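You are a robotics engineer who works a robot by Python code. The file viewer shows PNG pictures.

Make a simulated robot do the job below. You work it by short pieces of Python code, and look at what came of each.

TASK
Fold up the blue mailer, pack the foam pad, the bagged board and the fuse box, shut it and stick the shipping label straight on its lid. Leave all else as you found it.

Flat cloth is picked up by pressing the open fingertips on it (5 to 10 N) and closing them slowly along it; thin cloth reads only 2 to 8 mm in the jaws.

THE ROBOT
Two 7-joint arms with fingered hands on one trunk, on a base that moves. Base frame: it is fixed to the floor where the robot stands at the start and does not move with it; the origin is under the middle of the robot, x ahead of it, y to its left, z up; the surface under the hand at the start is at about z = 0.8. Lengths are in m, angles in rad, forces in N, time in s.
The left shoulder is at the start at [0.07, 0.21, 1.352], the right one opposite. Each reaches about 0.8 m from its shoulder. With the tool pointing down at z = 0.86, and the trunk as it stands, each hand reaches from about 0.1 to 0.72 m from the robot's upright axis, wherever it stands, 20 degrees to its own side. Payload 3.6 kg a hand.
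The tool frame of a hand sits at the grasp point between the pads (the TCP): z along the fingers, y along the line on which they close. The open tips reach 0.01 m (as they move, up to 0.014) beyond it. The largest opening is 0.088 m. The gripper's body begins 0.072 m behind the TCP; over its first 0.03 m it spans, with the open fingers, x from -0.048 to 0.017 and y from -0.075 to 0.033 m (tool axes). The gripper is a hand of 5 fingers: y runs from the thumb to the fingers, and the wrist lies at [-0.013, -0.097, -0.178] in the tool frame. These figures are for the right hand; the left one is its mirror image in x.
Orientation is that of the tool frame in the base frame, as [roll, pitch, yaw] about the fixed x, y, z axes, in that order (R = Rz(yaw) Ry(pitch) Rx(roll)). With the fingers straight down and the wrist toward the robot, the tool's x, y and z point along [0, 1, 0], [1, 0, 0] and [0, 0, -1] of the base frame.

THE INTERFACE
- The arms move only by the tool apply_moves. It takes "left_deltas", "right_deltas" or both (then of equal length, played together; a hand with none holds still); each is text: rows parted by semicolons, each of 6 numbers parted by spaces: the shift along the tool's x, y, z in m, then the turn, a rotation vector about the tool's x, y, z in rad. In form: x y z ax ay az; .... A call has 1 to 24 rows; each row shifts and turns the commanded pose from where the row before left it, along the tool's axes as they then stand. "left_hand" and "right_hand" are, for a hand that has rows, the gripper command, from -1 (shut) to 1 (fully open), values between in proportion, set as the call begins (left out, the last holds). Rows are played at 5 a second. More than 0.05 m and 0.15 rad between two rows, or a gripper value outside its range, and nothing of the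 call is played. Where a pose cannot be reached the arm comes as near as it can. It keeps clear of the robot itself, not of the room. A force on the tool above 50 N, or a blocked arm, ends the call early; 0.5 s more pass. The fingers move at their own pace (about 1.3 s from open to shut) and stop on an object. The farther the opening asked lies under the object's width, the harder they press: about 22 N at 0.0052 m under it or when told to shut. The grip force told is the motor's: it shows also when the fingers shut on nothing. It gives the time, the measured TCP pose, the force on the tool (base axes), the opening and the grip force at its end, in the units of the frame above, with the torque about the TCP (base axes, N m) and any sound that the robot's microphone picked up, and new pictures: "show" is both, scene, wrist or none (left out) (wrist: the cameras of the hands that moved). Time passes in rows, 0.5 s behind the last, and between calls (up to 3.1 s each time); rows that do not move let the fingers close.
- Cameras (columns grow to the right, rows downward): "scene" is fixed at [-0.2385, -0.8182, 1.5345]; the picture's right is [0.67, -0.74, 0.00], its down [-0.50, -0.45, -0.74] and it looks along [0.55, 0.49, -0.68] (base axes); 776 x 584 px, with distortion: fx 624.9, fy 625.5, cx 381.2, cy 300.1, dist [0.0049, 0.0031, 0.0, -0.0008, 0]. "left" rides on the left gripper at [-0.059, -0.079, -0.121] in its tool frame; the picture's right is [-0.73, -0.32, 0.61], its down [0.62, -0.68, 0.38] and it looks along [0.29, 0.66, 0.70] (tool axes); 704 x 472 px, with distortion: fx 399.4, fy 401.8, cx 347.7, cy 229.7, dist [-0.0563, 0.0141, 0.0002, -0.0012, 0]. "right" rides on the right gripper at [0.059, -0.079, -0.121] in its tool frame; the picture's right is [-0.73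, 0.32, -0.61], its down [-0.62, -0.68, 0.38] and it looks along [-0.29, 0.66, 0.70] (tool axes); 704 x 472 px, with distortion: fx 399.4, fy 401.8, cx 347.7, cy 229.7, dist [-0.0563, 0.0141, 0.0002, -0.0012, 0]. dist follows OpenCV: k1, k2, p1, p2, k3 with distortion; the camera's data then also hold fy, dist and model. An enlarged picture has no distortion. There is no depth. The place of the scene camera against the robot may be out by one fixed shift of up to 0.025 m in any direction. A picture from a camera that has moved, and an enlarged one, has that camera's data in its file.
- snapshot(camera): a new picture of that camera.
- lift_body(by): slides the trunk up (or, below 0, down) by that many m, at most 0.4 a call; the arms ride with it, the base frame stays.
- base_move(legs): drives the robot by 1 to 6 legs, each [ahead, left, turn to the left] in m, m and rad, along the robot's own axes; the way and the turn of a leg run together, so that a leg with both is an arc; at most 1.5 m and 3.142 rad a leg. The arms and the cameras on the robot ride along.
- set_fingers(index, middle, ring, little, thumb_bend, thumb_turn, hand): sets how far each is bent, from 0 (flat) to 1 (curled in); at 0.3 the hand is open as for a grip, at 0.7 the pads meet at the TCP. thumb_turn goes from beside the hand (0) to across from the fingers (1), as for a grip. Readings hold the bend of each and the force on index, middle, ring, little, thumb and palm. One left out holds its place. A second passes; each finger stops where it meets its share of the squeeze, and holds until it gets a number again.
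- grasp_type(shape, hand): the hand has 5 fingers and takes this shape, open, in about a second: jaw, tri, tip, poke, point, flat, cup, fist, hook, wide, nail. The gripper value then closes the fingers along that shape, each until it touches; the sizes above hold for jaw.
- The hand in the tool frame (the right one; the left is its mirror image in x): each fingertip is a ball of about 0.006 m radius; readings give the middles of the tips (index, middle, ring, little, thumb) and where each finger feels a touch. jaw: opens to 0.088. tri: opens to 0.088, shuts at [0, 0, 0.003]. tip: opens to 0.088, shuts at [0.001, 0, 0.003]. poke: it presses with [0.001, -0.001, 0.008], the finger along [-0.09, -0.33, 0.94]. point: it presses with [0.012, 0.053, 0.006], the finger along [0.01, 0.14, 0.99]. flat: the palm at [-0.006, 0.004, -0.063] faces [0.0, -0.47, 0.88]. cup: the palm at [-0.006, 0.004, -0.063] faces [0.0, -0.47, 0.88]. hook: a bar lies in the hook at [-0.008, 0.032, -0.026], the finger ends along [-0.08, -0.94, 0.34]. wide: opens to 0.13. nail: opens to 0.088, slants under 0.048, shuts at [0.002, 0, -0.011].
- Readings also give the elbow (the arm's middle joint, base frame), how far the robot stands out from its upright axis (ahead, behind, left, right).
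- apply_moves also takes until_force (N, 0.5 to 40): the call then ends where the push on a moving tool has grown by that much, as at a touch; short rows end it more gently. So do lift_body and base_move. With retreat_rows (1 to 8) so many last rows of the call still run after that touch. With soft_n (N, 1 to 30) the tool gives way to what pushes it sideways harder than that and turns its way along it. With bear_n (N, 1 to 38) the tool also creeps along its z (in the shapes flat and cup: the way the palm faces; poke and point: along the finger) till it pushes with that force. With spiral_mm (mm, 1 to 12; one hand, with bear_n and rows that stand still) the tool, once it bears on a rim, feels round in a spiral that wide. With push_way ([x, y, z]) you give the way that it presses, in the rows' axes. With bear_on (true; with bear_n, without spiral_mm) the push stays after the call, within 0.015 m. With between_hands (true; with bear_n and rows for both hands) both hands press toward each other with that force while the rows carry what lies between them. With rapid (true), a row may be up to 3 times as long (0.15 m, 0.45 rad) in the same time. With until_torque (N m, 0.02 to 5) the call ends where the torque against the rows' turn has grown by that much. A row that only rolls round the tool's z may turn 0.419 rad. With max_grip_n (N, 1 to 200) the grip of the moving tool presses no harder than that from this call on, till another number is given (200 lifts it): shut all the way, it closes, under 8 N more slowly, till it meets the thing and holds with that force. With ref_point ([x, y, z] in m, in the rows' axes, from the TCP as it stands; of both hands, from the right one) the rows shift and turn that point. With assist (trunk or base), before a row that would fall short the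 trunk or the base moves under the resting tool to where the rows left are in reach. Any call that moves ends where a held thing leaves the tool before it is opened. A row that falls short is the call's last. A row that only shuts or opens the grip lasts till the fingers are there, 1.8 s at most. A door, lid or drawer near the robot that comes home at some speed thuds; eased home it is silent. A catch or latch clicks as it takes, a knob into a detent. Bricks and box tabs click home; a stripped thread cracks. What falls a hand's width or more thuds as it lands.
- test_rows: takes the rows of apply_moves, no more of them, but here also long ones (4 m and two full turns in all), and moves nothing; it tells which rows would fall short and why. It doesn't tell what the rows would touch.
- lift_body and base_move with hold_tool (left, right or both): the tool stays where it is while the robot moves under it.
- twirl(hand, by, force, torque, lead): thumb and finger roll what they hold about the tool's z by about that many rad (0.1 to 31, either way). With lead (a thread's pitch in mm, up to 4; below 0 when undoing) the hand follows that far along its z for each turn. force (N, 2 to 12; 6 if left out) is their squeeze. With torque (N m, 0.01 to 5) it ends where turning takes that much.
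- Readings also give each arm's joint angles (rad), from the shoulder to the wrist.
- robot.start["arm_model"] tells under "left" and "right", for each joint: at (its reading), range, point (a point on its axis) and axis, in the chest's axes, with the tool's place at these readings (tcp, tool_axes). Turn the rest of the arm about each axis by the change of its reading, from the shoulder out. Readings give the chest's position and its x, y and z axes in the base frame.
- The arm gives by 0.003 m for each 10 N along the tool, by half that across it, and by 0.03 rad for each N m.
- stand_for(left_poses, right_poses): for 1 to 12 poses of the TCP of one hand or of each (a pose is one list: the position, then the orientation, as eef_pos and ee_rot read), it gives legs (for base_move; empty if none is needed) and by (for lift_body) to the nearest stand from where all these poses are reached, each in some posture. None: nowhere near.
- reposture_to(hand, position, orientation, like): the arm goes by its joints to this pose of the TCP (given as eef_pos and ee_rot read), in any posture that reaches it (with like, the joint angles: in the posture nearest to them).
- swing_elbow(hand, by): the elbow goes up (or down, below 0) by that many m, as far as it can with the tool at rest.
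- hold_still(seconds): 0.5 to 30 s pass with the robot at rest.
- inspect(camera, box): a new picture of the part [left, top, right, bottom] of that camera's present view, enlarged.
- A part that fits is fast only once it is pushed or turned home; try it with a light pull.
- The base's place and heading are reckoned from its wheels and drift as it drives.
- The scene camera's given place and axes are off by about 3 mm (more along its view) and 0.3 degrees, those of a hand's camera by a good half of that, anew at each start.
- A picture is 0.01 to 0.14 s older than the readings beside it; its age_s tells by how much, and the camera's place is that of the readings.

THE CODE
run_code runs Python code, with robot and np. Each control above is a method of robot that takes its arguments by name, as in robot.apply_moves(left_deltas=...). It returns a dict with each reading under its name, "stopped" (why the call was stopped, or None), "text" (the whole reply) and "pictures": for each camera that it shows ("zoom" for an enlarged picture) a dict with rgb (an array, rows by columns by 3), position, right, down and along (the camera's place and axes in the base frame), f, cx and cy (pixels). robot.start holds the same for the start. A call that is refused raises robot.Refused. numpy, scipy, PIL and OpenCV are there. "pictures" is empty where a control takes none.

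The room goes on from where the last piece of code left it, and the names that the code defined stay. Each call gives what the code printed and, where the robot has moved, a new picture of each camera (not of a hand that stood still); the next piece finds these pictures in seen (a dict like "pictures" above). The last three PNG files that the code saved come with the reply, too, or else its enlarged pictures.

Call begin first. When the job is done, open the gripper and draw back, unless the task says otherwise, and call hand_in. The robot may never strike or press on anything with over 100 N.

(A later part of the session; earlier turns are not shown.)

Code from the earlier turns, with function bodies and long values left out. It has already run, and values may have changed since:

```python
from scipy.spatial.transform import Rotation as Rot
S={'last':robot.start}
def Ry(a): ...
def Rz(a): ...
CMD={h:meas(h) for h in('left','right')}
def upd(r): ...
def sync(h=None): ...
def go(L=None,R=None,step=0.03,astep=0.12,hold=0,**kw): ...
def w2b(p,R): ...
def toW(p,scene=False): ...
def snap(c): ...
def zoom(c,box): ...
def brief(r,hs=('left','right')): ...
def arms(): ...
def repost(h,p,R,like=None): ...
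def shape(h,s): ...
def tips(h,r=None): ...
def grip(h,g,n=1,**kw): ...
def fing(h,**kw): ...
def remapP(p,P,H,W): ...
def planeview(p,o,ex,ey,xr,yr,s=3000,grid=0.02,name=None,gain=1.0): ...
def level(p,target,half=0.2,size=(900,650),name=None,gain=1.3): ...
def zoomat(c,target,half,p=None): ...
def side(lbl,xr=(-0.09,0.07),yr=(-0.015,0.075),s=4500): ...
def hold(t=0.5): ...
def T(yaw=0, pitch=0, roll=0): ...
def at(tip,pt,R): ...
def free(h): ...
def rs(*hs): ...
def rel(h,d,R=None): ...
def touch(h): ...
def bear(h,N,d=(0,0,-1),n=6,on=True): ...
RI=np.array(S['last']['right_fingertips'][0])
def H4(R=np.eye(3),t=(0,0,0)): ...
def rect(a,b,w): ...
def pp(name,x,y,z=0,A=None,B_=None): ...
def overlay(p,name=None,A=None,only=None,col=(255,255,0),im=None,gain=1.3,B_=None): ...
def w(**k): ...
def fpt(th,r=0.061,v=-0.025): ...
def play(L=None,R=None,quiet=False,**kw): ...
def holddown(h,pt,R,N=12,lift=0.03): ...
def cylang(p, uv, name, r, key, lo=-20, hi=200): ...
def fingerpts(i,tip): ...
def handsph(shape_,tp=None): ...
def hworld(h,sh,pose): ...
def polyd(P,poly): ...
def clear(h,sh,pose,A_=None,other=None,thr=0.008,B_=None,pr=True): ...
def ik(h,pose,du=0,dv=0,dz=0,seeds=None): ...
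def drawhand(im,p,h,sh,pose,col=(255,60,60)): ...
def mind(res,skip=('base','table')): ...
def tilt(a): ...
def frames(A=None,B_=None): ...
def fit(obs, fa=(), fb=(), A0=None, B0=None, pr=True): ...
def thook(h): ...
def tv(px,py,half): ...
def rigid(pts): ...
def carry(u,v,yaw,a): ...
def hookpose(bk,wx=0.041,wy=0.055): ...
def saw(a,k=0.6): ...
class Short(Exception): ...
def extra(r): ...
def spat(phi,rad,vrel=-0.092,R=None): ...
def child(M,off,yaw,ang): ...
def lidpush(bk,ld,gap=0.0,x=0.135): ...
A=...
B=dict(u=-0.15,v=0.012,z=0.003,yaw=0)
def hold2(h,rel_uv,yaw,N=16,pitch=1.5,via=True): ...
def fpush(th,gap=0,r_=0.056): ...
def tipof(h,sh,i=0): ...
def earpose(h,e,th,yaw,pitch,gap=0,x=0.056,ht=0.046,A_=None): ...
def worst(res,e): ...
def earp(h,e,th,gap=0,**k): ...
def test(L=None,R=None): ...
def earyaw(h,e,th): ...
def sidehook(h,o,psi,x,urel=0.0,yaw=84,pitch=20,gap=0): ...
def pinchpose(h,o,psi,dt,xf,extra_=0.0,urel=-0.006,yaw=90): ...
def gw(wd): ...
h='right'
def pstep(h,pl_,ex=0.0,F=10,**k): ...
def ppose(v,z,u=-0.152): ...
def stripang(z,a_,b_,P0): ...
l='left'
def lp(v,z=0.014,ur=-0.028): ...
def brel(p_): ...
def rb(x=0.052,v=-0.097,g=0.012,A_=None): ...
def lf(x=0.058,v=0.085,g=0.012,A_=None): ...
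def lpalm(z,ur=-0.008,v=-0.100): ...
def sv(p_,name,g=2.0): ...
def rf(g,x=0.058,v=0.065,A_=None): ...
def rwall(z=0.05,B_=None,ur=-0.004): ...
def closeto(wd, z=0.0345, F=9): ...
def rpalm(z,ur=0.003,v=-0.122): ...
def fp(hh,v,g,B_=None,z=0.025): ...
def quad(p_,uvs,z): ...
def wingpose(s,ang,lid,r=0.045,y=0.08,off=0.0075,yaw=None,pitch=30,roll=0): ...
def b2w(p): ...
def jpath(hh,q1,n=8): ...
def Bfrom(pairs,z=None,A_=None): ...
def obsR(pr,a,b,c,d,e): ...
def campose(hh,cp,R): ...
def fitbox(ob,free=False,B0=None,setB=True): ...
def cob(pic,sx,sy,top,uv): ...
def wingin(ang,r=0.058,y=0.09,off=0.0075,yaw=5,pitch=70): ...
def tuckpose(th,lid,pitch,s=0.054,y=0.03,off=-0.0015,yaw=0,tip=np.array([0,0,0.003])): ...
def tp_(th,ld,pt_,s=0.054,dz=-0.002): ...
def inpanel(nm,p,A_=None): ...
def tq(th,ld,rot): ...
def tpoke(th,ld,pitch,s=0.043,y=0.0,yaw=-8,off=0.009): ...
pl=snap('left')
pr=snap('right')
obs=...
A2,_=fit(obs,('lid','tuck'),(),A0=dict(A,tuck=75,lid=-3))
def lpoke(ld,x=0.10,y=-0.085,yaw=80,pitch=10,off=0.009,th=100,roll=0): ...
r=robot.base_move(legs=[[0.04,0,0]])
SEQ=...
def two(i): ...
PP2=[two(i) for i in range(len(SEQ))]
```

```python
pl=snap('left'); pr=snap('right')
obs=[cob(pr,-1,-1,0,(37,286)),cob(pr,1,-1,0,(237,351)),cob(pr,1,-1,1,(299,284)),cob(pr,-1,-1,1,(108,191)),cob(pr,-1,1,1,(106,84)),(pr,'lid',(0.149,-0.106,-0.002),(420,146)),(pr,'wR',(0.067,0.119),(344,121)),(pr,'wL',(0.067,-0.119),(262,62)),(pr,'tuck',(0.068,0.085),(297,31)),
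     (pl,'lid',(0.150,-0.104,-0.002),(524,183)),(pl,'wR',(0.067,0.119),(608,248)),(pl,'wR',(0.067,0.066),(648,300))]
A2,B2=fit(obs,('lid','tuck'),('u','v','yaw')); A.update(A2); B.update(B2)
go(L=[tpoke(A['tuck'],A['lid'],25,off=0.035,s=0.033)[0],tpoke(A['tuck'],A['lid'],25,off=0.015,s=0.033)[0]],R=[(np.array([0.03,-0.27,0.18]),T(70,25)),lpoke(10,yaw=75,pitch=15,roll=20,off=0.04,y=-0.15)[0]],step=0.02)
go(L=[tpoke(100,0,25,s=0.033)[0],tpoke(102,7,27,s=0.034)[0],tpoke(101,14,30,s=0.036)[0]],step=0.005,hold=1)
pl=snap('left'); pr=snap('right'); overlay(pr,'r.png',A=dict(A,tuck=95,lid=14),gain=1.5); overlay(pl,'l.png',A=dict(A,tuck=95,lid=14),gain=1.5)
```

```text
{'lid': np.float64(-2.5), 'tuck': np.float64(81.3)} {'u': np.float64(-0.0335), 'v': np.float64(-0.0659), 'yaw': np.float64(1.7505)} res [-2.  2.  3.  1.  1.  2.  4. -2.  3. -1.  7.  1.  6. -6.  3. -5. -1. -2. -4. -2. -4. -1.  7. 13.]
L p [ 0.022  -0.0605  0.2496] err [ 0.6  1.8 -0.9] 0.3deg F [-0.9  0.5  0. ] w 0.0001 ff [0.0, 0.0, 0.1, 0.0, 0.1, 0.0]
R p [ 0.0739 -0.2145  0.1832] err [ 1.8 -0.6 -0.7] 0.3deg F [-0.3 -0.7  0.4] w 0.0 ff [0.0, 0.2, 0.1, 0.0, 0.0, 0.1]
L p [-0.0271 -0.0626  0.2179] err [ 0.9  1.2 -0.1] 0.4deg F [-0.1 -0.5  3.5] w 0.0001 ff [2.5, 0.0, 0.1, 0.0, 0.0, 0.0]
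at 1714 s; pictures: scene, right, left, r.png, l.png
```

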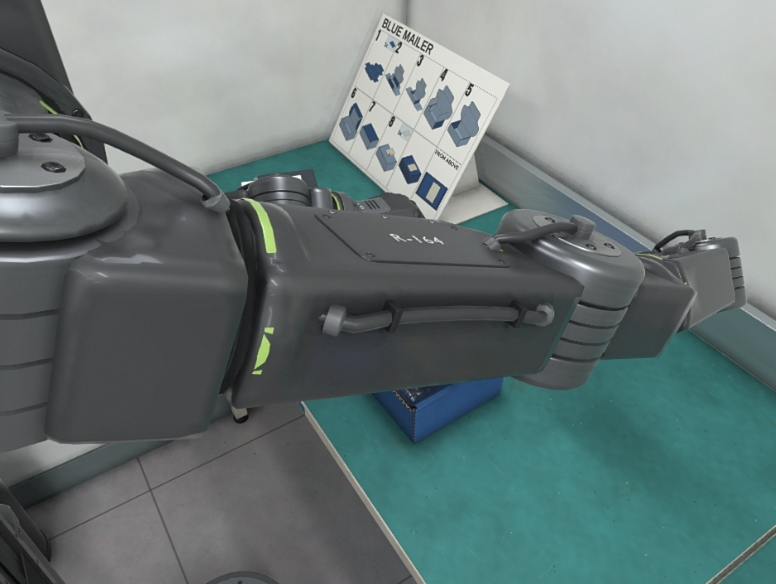

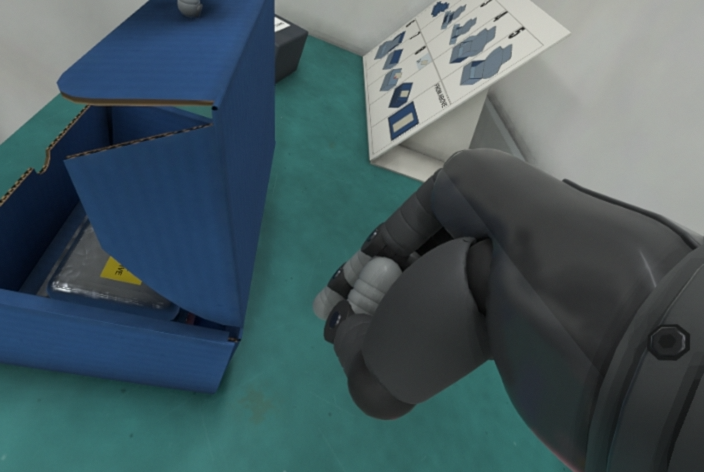

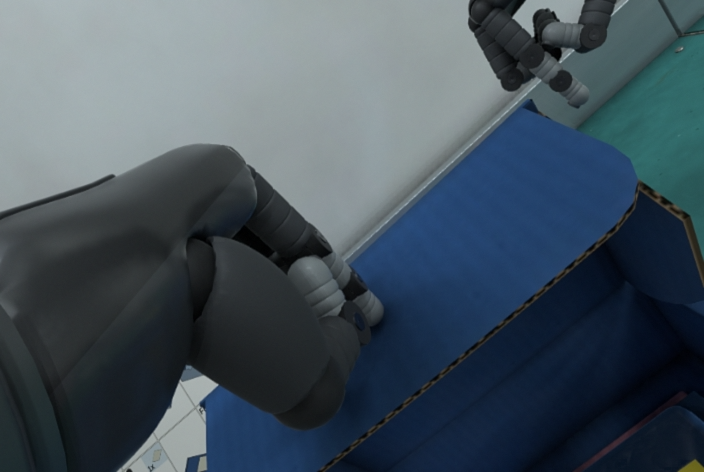

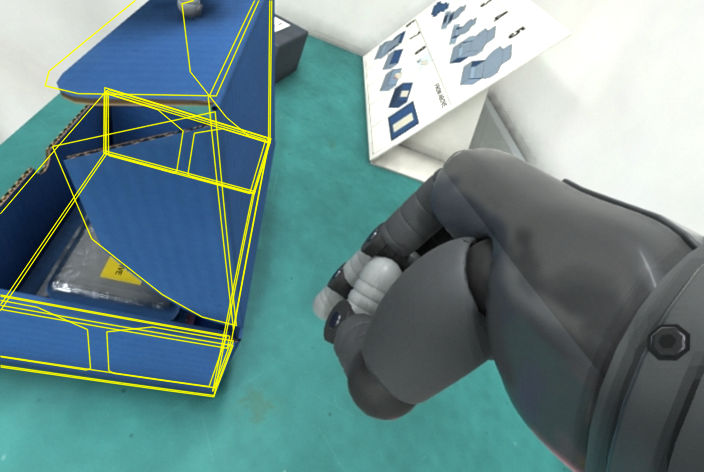

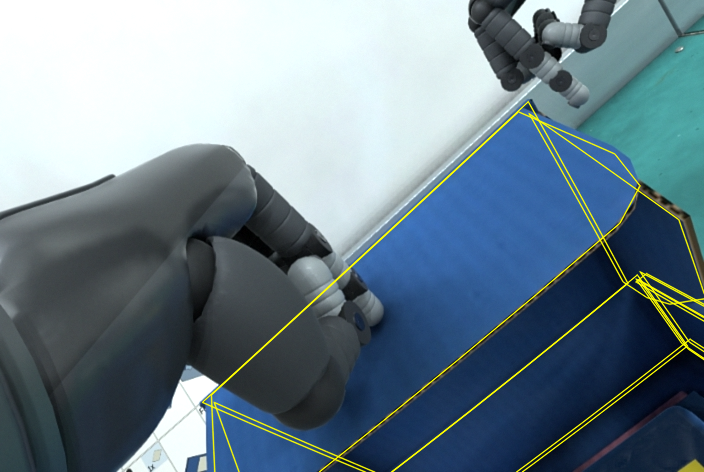

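```python
go(R=[lpoke(12,yaw=75,pitch=15,roll=20,off=0.025)[0],lpoke(13,yaw=75,pitch=15,roll=20,off=0.011)[0]],step=0.01)
SEQ=[(100,14,30,20),(100,22,33,18),(100,30,38,15),(101,38,43,12),(104,45,49,8),(108,51,54,5),(114,56,58,3),(118,60,62,0),(119,64,65,0),(117,70,68,0)]
def two(i,s=0.039):
    th,ld,pt_,ro=SEQ[i]
    return tpoke(th,ld,pt_,s=s)[0], lpoke(ld+1,yaw=75,pitch=15,roll=ro)[0]
for i in range(1,4):
    a_,b_=two(i); go(L=a_,R=b_,step=0.005)
    if S['last']['left_finger forces'][0]<0.6: print('lost'); break
pl=snap('left'); pr=snap('right'); overlay(pr,'r.png',A=dict(A,tuck=95,lid=38),gain=1.5); overlay(pl,'l.png',A=dict(A,tuck=95,lid=38),gain=1.5)
```

```text
R p [ 0.037  -0.1498  0.1774] err [ 0.6  0.3 -0.9] 0.2deg F [ 0.8 -0.2  0.8] w 0.0 ff [0.1, 0.0, 0.0, 0.0, 0.0, 0.1]
L p [-0.049  -0.0624  0.2056] err [0.5 2.1 0. ] 0.4deg F [-1.6 -0.7  3.2] w 0.0001 ff [2.4, 0.0, 0.0, 0.0, 0.0, 0.0]
R p [ 0.0176 -0.151   0.174 ] err [ 0.2 -0.4  0.2] 0.1deg F [ 0.9 -0.4  1.1] w 0.0 ff [0.6, 0.1, 0.0, 0.0, 0.0, 0.0]
L p [-0.0658 -0.063   0.1905] err [ 0.5  2.  -0.8] 0.5deg F [-1.2  0.4  2.1] w 0.0001 ff [2.4, 0.1, 0.0, 0.0, 0.0, 0.0]
R p [ 0.0049 -0.1517  0.1674] err [ 0.5 -0.7 -1.2] 0.2deg F [0.3 0.4 0.1] w 0.0 ff [0.5, 0.0, 0.0, 0.0, 0.0, 0.0]
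L p [-0.081  -0.0635  0.1742] err [-0.5  1.8 -0.1] 0.5deg F [-1.9  0.4 -0.1] w 0.0001 ff [2.6, 0.0, 0.1, 0.0, 0.1, 0.1]
R p [-0.0069 -0.1524  0.1607] err [ 0.8 -1.  -0.8] 0.4deg F [ 2.7 -0.8  1.1] w 0.0 ff [3.3, 0.0, 0.0, 0.0, 0.0, 0.1]
at 1723 s; pictures: scene, right, left, r.png, l.png
```

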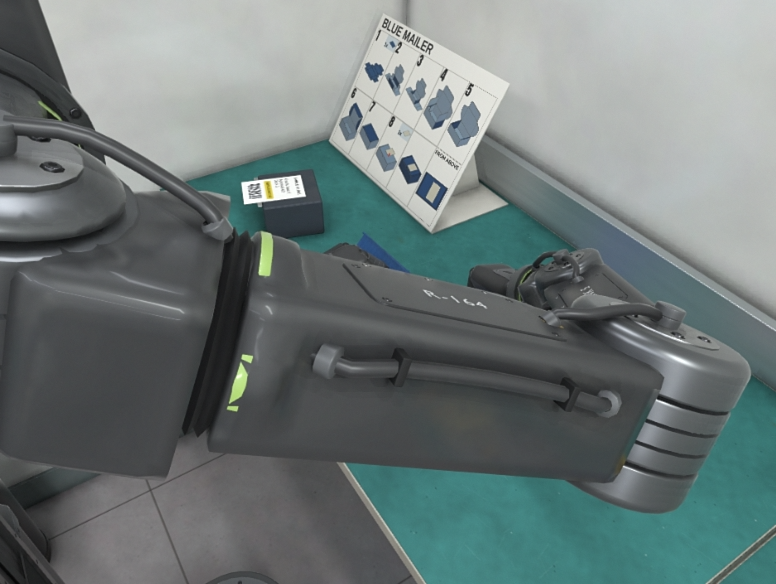

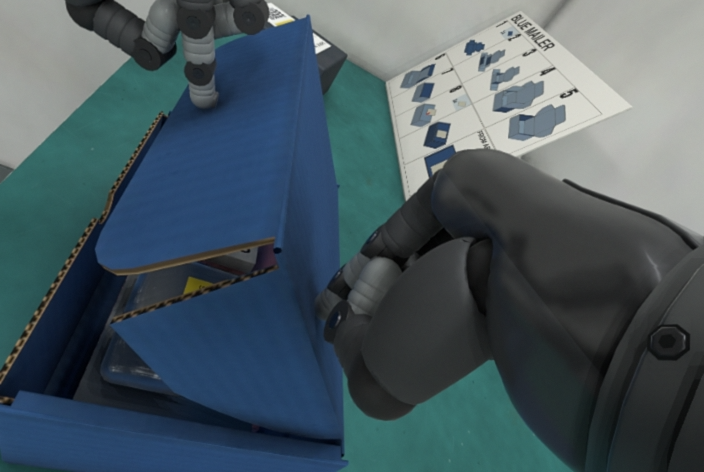

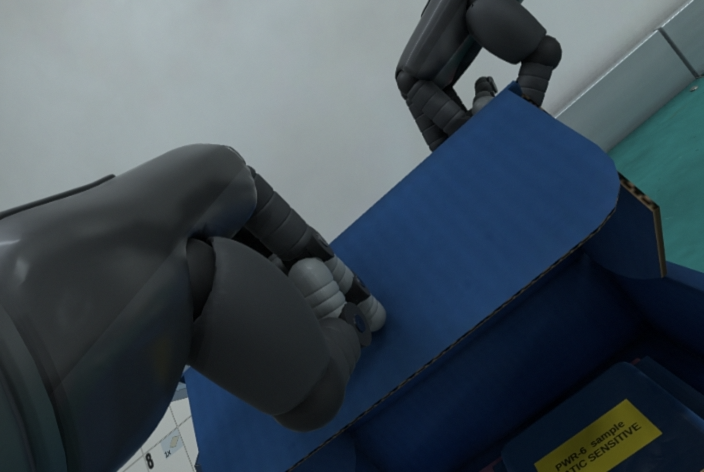

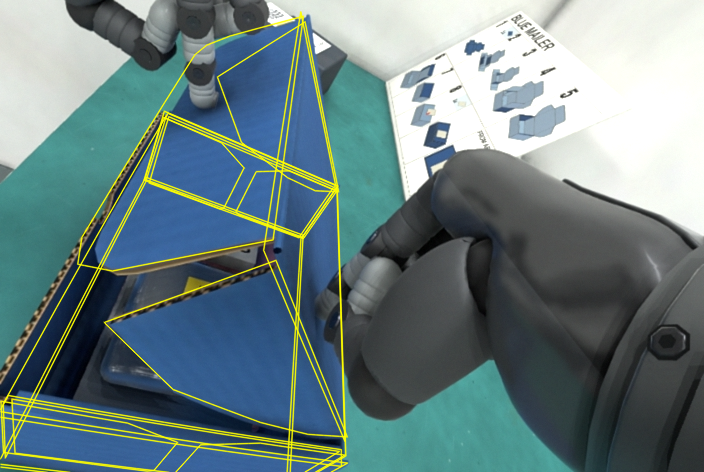

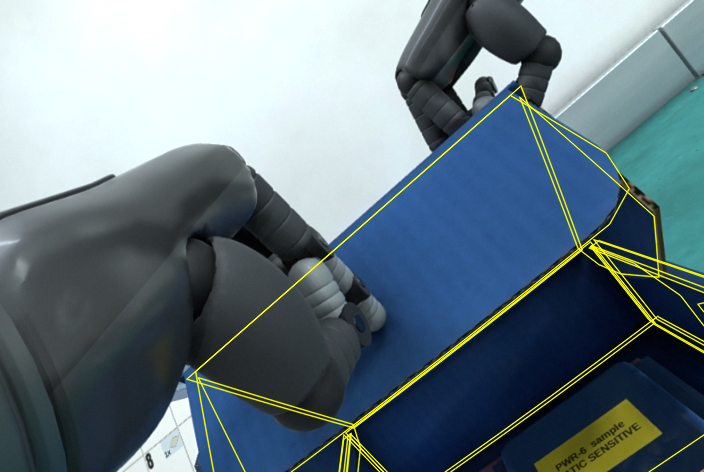

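```python
for i in range(4,6):
    a_,b_=two(i); go(L=a_,R=b_,step=0.004)
    if S['last']['left_finger forces'][0]<0.6: print('lost'); break
pl=snap('left'); pr=snap('right'); overlay(pr,'r.png',A=dict(A,tuck=103,lid=50),gain=1.6); overlay(pl,'l.png',A=dict(A,tuck=103,lid=50),gain=1.8)
```

```text
L p [-0.0908 -0.0645  0.157 ] err [-1.   1.1  0.1] 0.2deg F [-3.4  1.5  1.1] w 0.0001 ff [3.7, 0.1, 0.0, 0.0, 0.1, 0.0]
R p [-0.0165 -0.1527  0.155 ] err [ 0.9 -1.   0.9] 0.1deg F [ 4.1 -0.2  3.1] w 0.0 ff [4.9, 0.0, 0.0, 0.0, 0.1, 0.0]
L p [-0.0968 -0.0645  0.1418] err [-1.8  1.2  0.9] 0.4deg F [-2.6  1.6  1. ] w 0.0001 ff [2.8, 0.0, 0.0, 0.0, 0.1, 0.0]
R p [-0.025  -0.1524  0.1472] err [-0.  -0.5  0.3] 0.4deg F [1.3 0.3 1. ] w 0.0 ff [1.5, 0.1, 0.0, 0.0, 0.0, 0.0]
at 1726 s; pictures: scene, right, left, r.png, l.png
```

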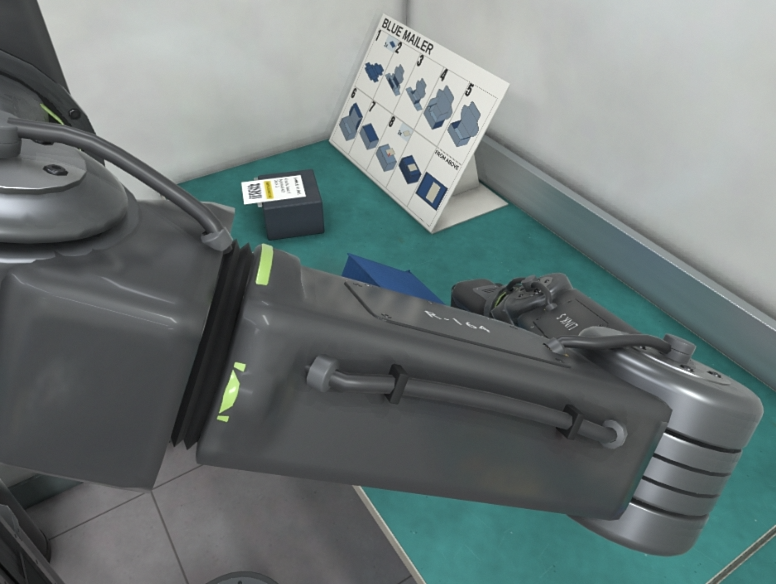

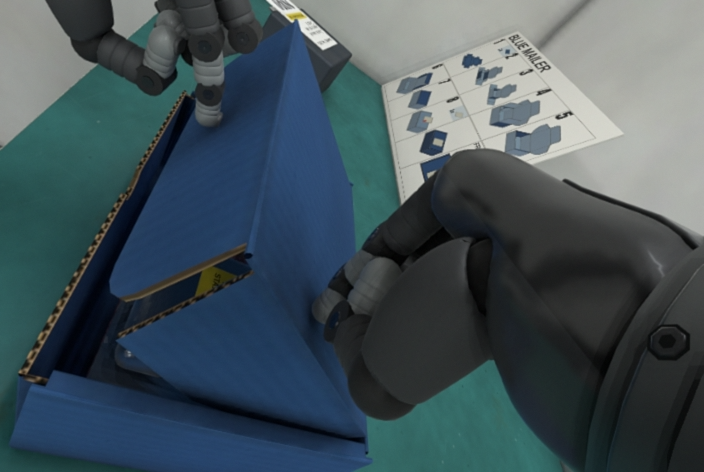

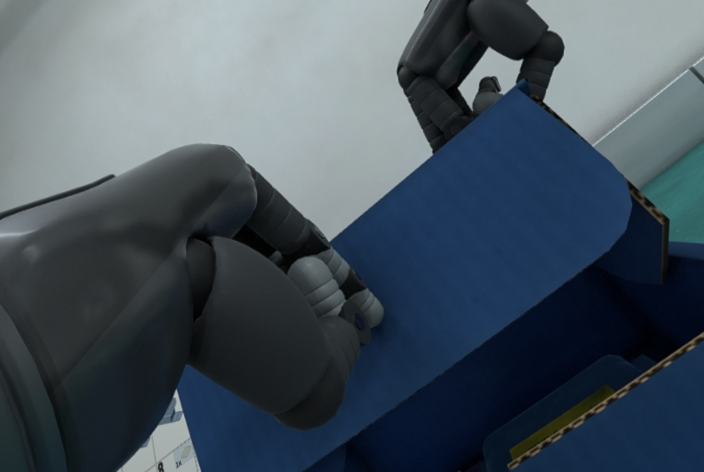

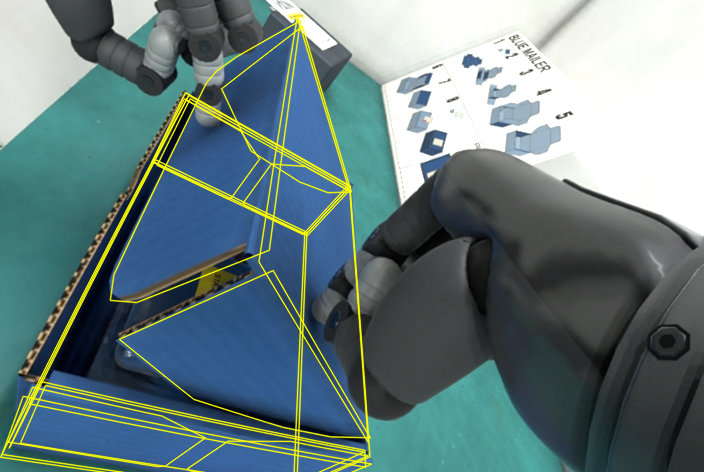

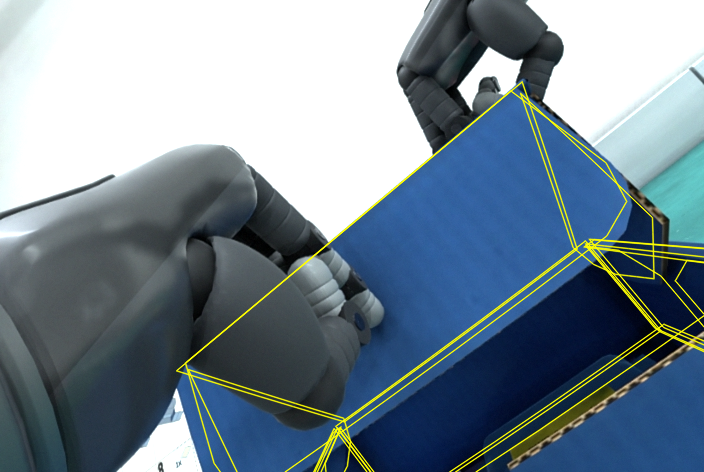

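```python
for i in range(6,8):
    a_,b_=two(i); go(L=a_,R=b_,step=0.004)
    if S['last']['left_finger forces'][0]<0.6: print('lost'); break
pl=snap('left'); pr=snap('right'); sv(pr,'r.png',1.7); sv(pl,'l.png',1.9)
```

```text
L p [-0.0957 -0.063   0.1275] err [0.5 2.8 0.7] 0.1deg F [-3.8 -0.3  0.1] w 0.0001 ff [2.9, 0.1, 0.1, 0.1, 0.1, 0.0]
R p [-0.0293 -0.153   0.1397] err [ 1.4 -0.9 -0.5] 0.2deg F [ 1.3 -0.7  3. ] w 0.0 ff [2.8, 0.0, 0.0, 0.0, 0.0, 0.1]
L p [-0.0974 -0.063   0.117 ] err [-0.8  2.7  0.8] 0.4deg F [-2.3  0.5  0.1] w 0.0001 ff [2.6, 0.0, 0.1, 0.0, 0.0, 0.0]
R p [-0.0339 -0.1531  0.1337] err [ 0.9 -0.9 -0.9] 0.3deg F [ 1.4 -0.5  1.4] w 0.0 ff [2.3, 0.0, 0.0, 0.0, 0.1, 0.1]
at 1729 s; pictures: scene, right, left, r.png, l.png
```

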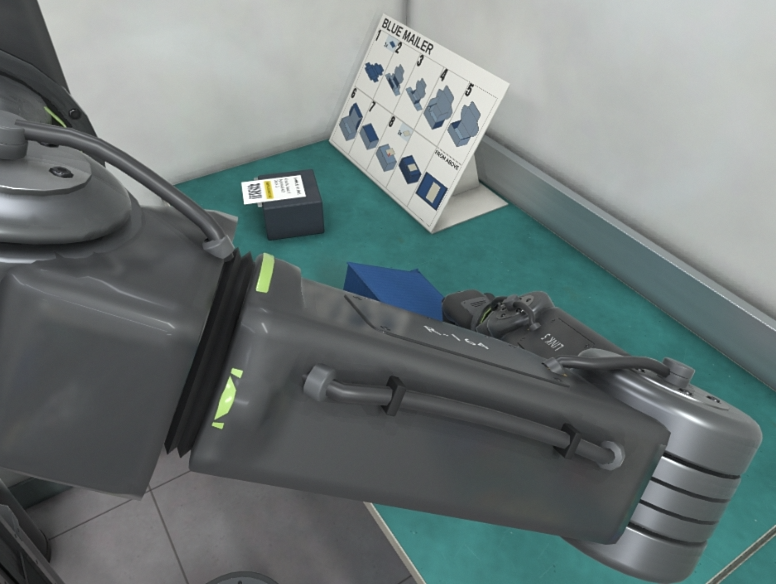

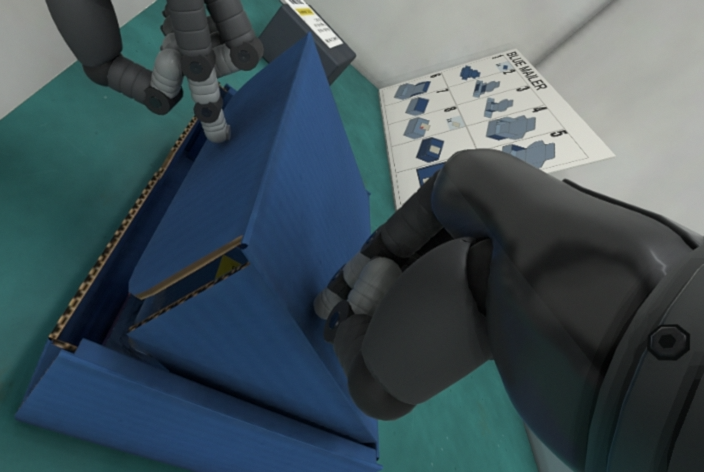

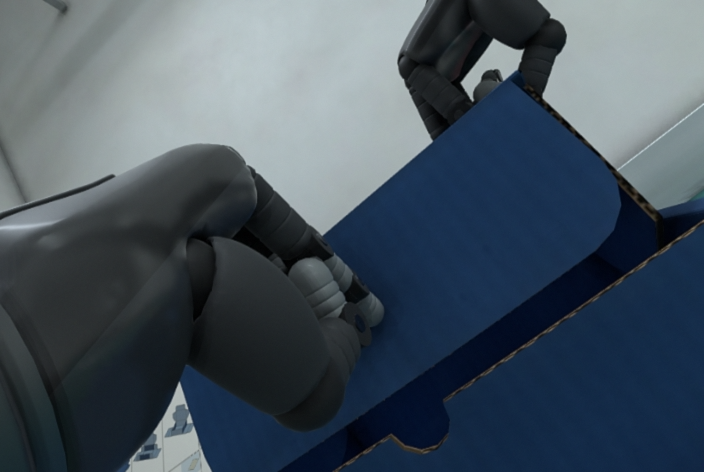

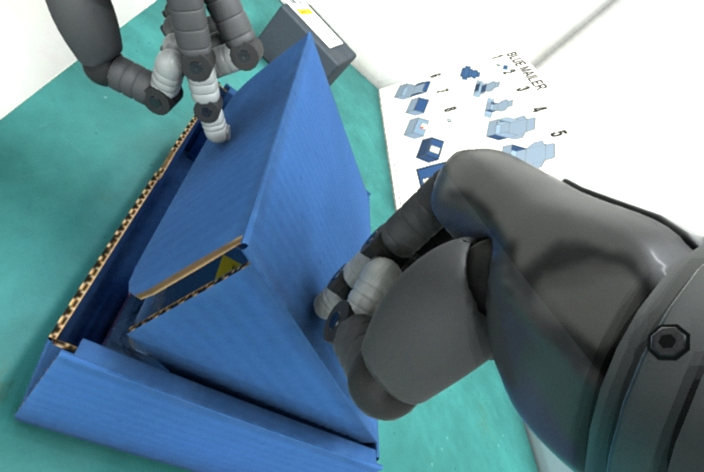

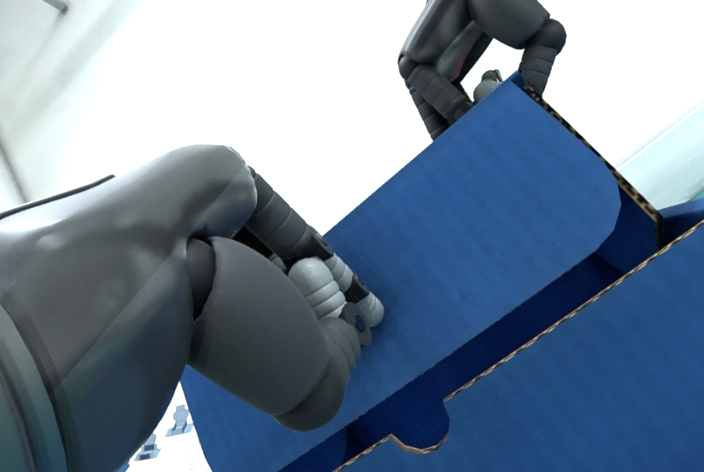

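```python
obs=[cob(pr,-1,-1,1,(50,337)),cob(pr,-1,-1,0,(17,415)),(pr,'lid',(0.151,-0.106,-0.002),(249,247)),(pr,'lid',(0.151,0.104,-0.002),(310,33)),(pr,'lid',(0,-0.106,-0.002),(378,447)),(pr,'lid',(0,0.108,-0.002),(369,193)),
     (pr,'wR',(0.067,0.119,-0.002),(129,332)),(pr,'tuck',(0.05,-0.099,-0.002),(141,298)),(pl,'lid',(0.151,-0.104,-0.002),(519,71)),(pl,'wR',(0.067,0.119),(660,217)),(pl,'F',(0.0745,0.014,-0.002),(446,400)),(pl,'F',(0.0745,-0.014,-0.002),(391,434))]
A2,B2=fit(obs,('lid','tuck'),('u','v','yaw'),A0=dict(A,lid=60,tuck=108))
overlay(pr,'r.png',A=A2,B_=B2,gain=1.6,only=['tuck','F','lid','oR']); overlay(pl,'l.png',A=A2,B_=B2,gain=1.8,only=['tuck','F','lid'])
Bo=dict(B); B.update(B2)
print(brel(pp('tuck',0.068,0,-0.003,A2)), brel(pp('F',0.0745,0,0,A2)), inpanel('tuck',tips(l)[0],A2), inpanel('lid',tips(h)[0],A2))
```

```text
{'lid': np.float64(59.9), 'tuck': np.float64(109.4)} {'u': np.float64(-0.0267), 'v': np.float64(-0.0642), 'yaw': np.float64(-2.226)} res [  3.  10. -11.  -0.  -7.  -3.  -1.  -5.   3.  -1.   1.   3.  -3.   1.   3.  -5.  -5.   3. -12.   8.   6. -14.  -3.  -6.]
[-0.067   0.      0.0836] [-0.075 -0.     0.073] [ 0.0414 -0.0033 -0.0117] [ 0.0995 -0.0868 -0.0067]
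at 1729 s; pictures: r.png, l.png
```

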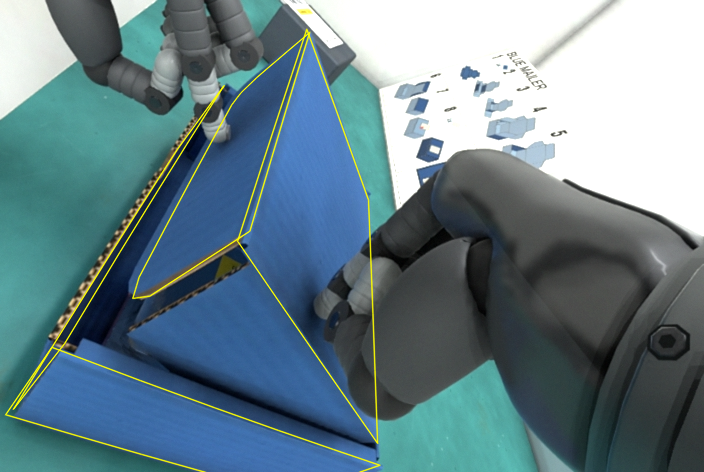

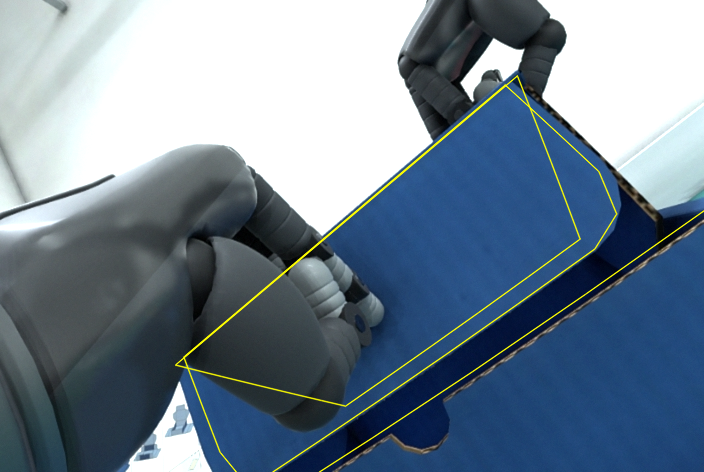

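```python
A.update(A2)
hinge=pp('lid',0,0,0); axv=Rz(B['yaw'])@np.array([0,-1,0])
def about(q_,deg,keepR=True):
    M_=Rot.from_rotvec(axv*np.radians(deg)).as_matrix()
    return (hinge+M_@(q_[0]-hinge), q_[1] if keepR else M_@q_[1])
qL0,qR0=CMD[l],CMD[h]
print(about(qL0,11)[0],about(qR0,11)[0])
for d_ in (5,11):
    go(L=about(qL0,d_),R=about(qR0,d_),step=0.003)
    if max(S['last']['right_finger forces'])>8: break
pl=snap('left'); pr=snap('right'); sv(pr,'r.png',1.7); sv(pl,'l.png',1.9)
```

```text
[-0.1015 -0.0655  0.0874] [-0.0444 -0.1519  0.118 ]
L p [-0.0991 -0.0621  0.1027] err [ 0.4  3.5 -0.5] 0.4deg F [-2.2  0.7 -0.7] w 0.0001 ff [2.5, 0.1, 0.0, 0.0, 0.0, 0.1]
R p [-0.0393 -0.1534  0.1259] err [ 0.2 -1.3 -1.4] 0.2deg F [1.2 0.3 3. ] w 0.0 ff [3.2, 0.1, 0.1, 0.0, 0.0, 0.1]
L p [-0.1026 -0.0635  0.0873] err [-1.   2.  -0.1] 0.4deg F [-0.1  0.5 -0.2] w 0.0001 ff [1.6, 0.0, 0.1, 0.0, 0.1, 0.0]
R p [-0.044  -0.1541  0.1171] err [ 0.4 -2.2 -0.9] 0.3deg F [ 0.6 -1.   1.9] w 0.0 ff [2.1, 0.0, 0.1, 0.0, 0.0, 0.0]
at 1733 s; pictures: scene, right, left, r.png, l.png
```

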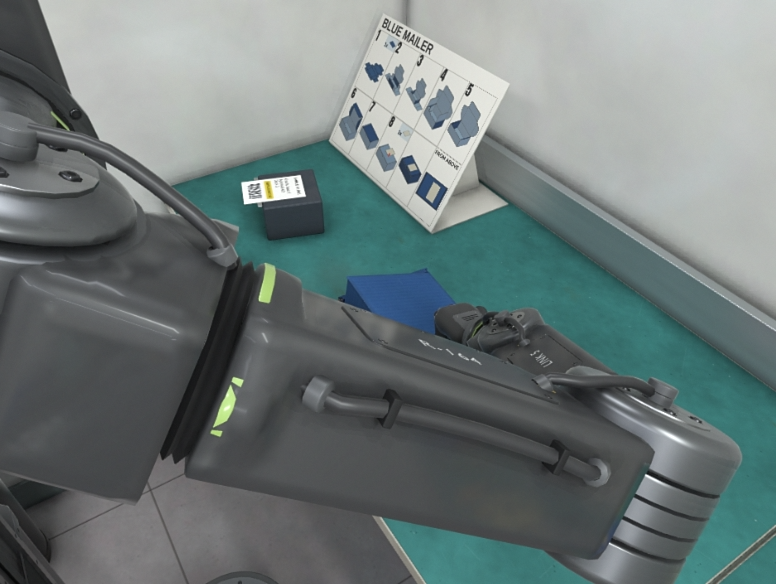

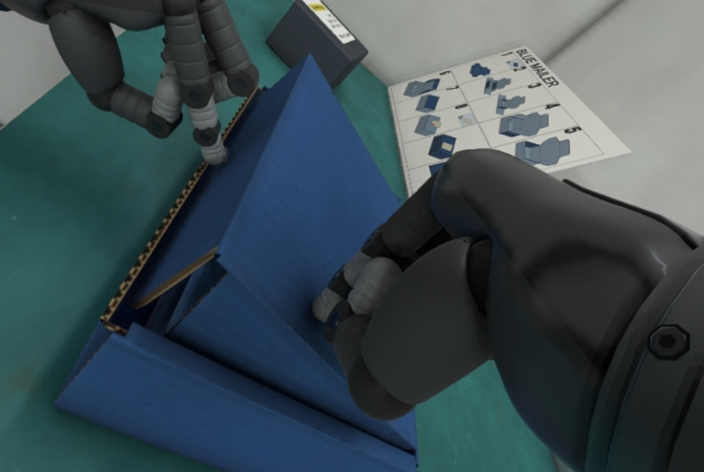

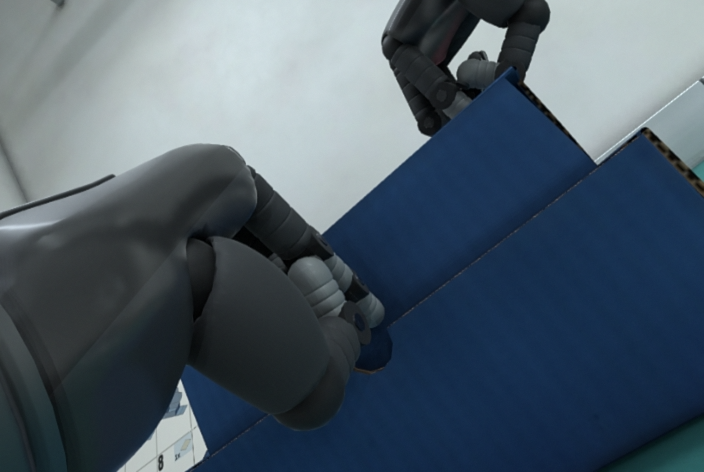

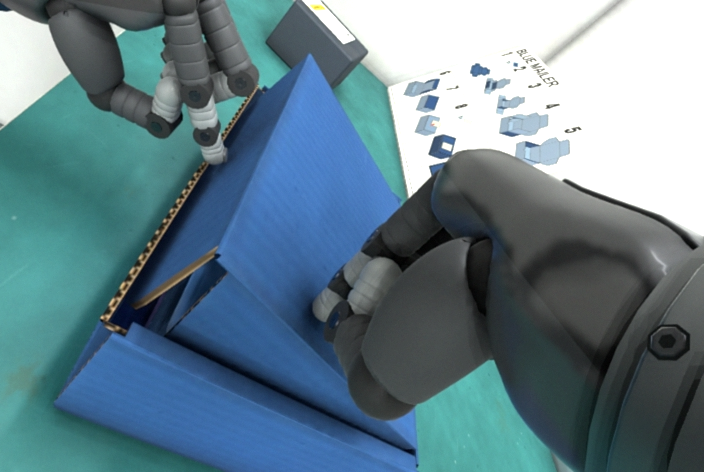

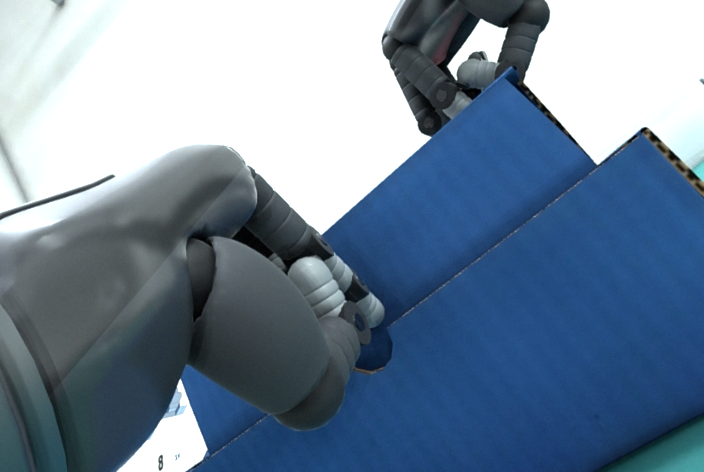

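```python
go(L=rel(l,(-0.03,0,0.004)),step=0.006)
qL=(np.array([-0.10,0.14,0.14]),T(-35,30)); print(ik(l,qL)[0])
go(L=[(np.array([-0.16,0.02,0.13]),T(-15,45)),qL],step=0.025,hold=1)
pl=snap('left'); sv(pl,'l.png',1.7); brief(h) if False else None
print(S['last']['right_finger forces'])
```

```text
L p [-0.131  -0.0626  0.092 ] err [0.5 2.9 0.6] 0.4deg F [-0.3  0.6  0.3] w 0.0001 ff [0.0, 0.0, 0.0, 0.0, 0.0, 0.0]
0.0
L p [-0.099   0.1429  0.1409] err [1.  2.9 0.9] 0.1deg F [-0.4 -0.3 -0.3] w 0.0001 ff [0.0, 0.0, 0.1, 0.0, 0.1, 0.0]
[1.8, 0.0, 0.1, 0.1, 0.1, 0.0]
at 1739 s; pictures: scene, left, l.png
```

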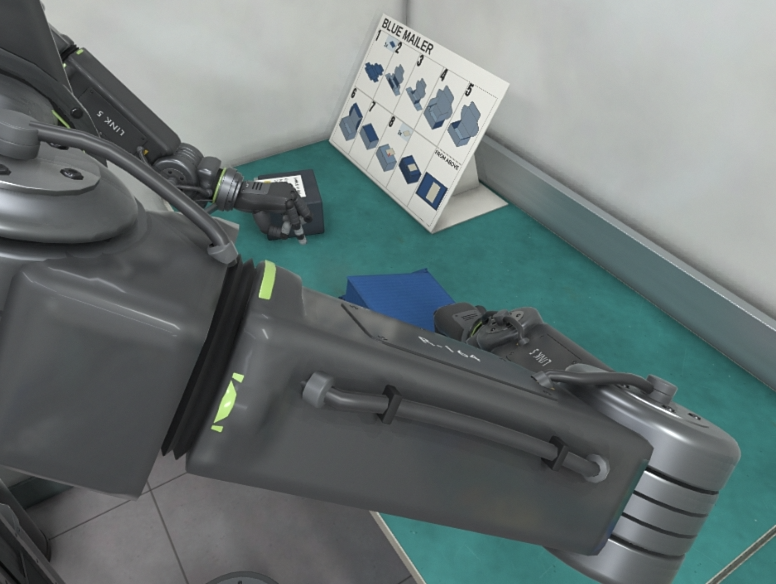

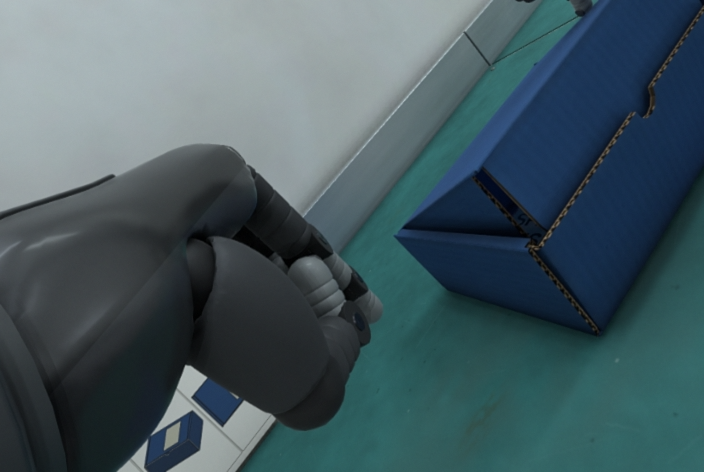

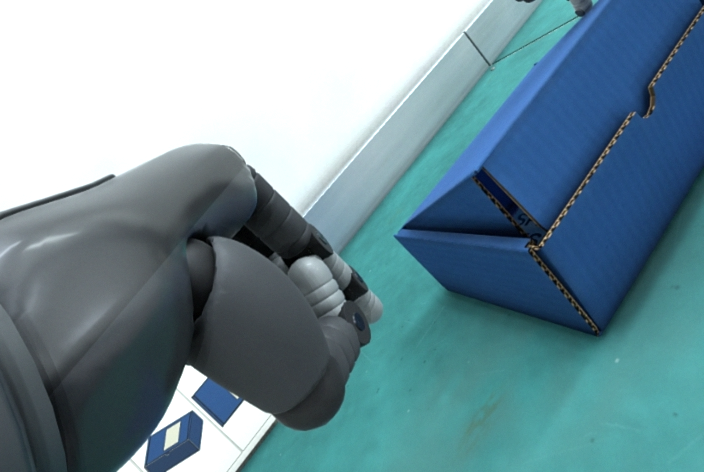

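```python
for d_ in (18,24,28):
    go(R=about(qR0,d_),step=0.003,until_force=9)
    if S['last']['stopped']: break
print(tips(h)[0])
pl=snap('left'); sv(pl,'l.png',1.7)
```

```text
R p [-0.0493 -0.1512  0.1051] err [-0.5  0.5 -1.4] 0.3deg F [ 1.4 -0.   1.7] w 0.0 ff [2.1, 0.0, 0.0, 0.1, 0.0, 0.0]
R p [-0.0505 -0.1536  0.0956] err [ 1.  -2.  -0.7] 0.3deg F [-0.2 -0.5  1.3] w 0.0 ff [1.9, 0.0, 0.0, 0.1, 0.0, 0.1]
R p [-0.0523 -0.1527  0.0878] err [ 0.4 -1.2 -1.6] 0.3deg F [-0.3  0.   1.1] w 0.0 ff [1.4, 0.0, 0.1, 0.0, 0.0, 0.0]
[-0.0521 -0.1482  0.0849]
at 1743 s; pictures: scene, right, l.png
```

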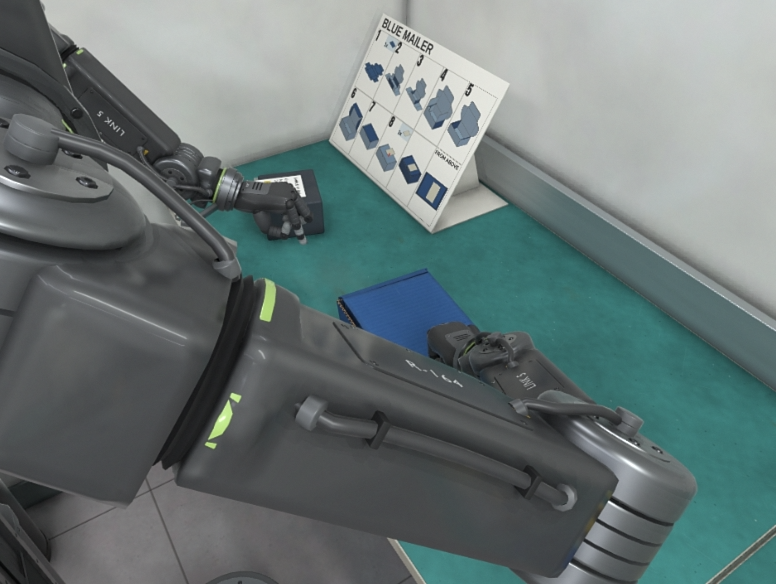

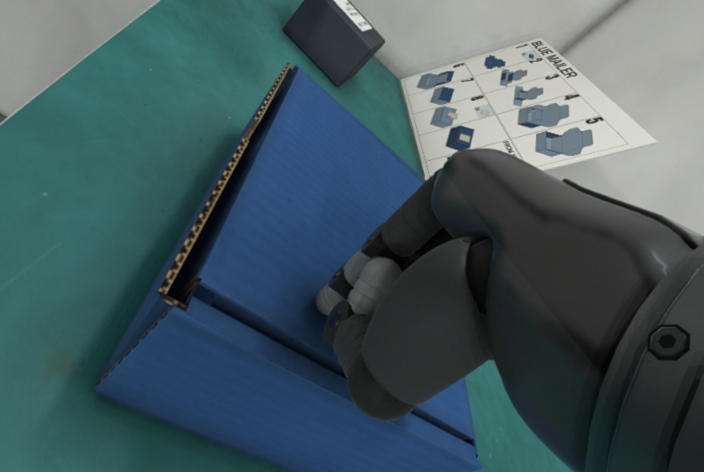

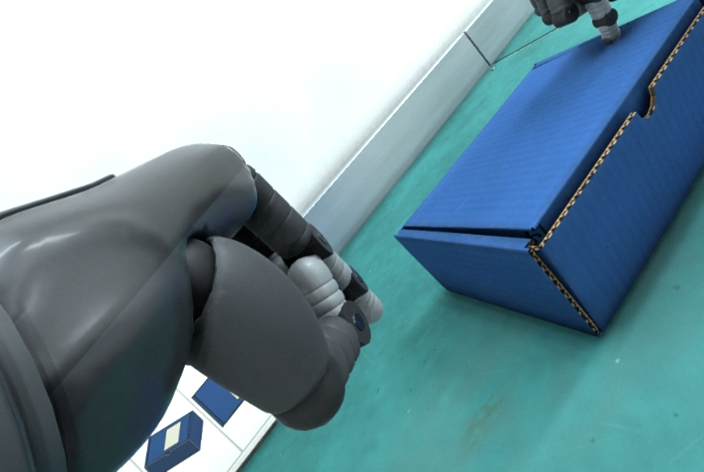

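```python
go(R=rel(h,(0,0,-0.008)),step=0.001,until_force=7)
print(tips(h)[0])
pl=snap('left'); sv(pl,'l.png',1.7); print(S['last']['text'][-400:])
```

```text
R p [-0.0526 -0.1522  0.0814] err [-0.  -0.7 -0. ] 0.5deg F [ 1.  -1.   7.1] w 0.0 ff [7.1, 0.0, 0.0, 0.0, 0.1, 0.0]
[-0.0521 -0.1485  0.0791]
0.283, 1.768]
right_elbow: [-0.037, -0.7833, 1.203]
right joints allow a turn about the tool's z of: [3.142, -4.712]
trunk travel left (down, up): [-0.916, 0.024]
robot x, y, heading: [-0.2271, -0.3861, -0.265]
stands out: [0.509, 0.267, 0.56, 0.401]
chest position: [-0.2269, -0.3863, 1.3802]
chest axes: [[0.9644, -0.2644, -0.0015], [0.2644, 0.9644, -0.0008], [0.0017, 0.0004, 1.0]]
stops so far: 1
at 1745 s; pictures: scene, right, l.png
```

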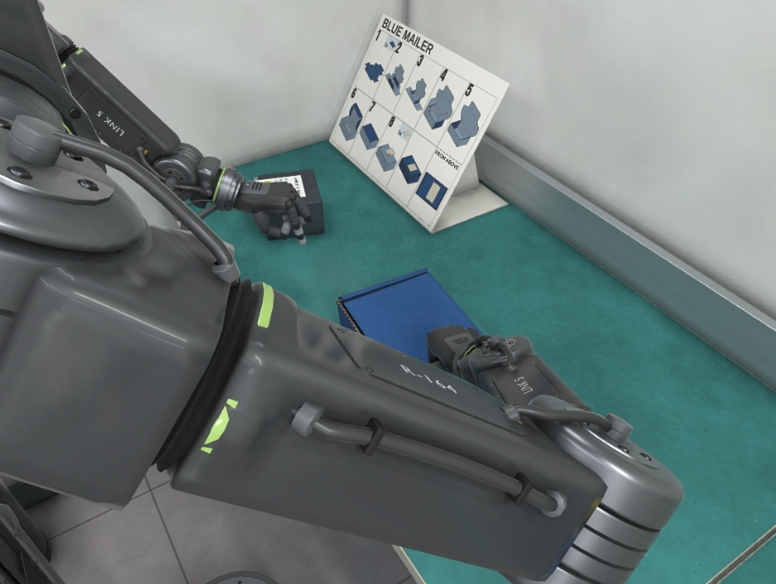

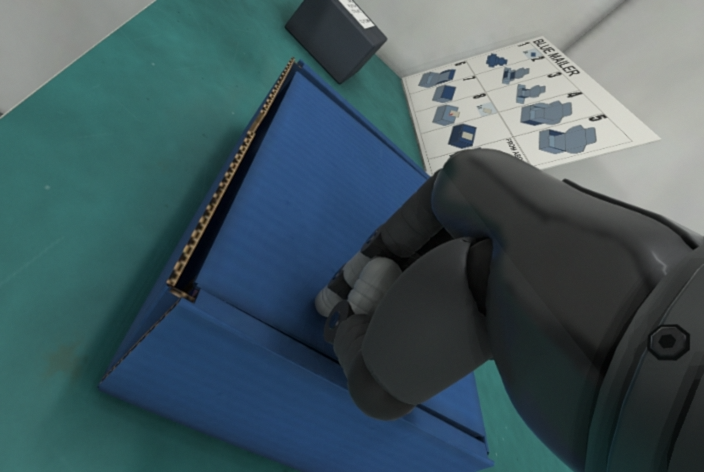

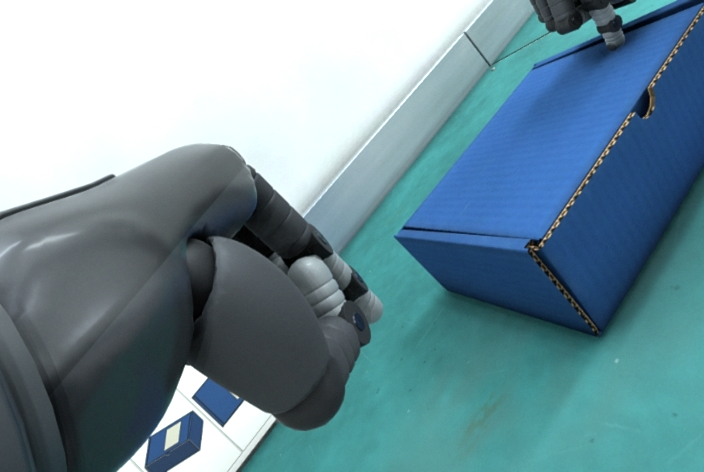

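```python
hold(1.0)
go(R=rel(h,(0,0,0.012)),step=0.002)
pl1=snap('left'); sv(pl1,'l1.png',1.7)
go(R=rel(h,(0,0,0.03)),step=0.005,hold=3)
pl=snap('left'); sv(pl,'l.png',1.7)
```

```text
R p [-0.0525 -0.1509  0.0903] err [ 0.2  0.6 -3.1] 0.2deg F [ 0.7 -0.5  0.1] w 0.0 ff [0.0, 0.1, 0.0, 0.0, 0.0, 0.0]
R p [-0.0519 -0.1527  0.1212] err [ 0.8 -1.2 -2.2] 0.2deg F [ 0.3 -0.2 -0.9] w 0.0 ff [0.1, 0.1, 0.0, 0.1, 0.0, 0.0]
at 1749 s; pictures: scene, right, l1.png, l.png
```

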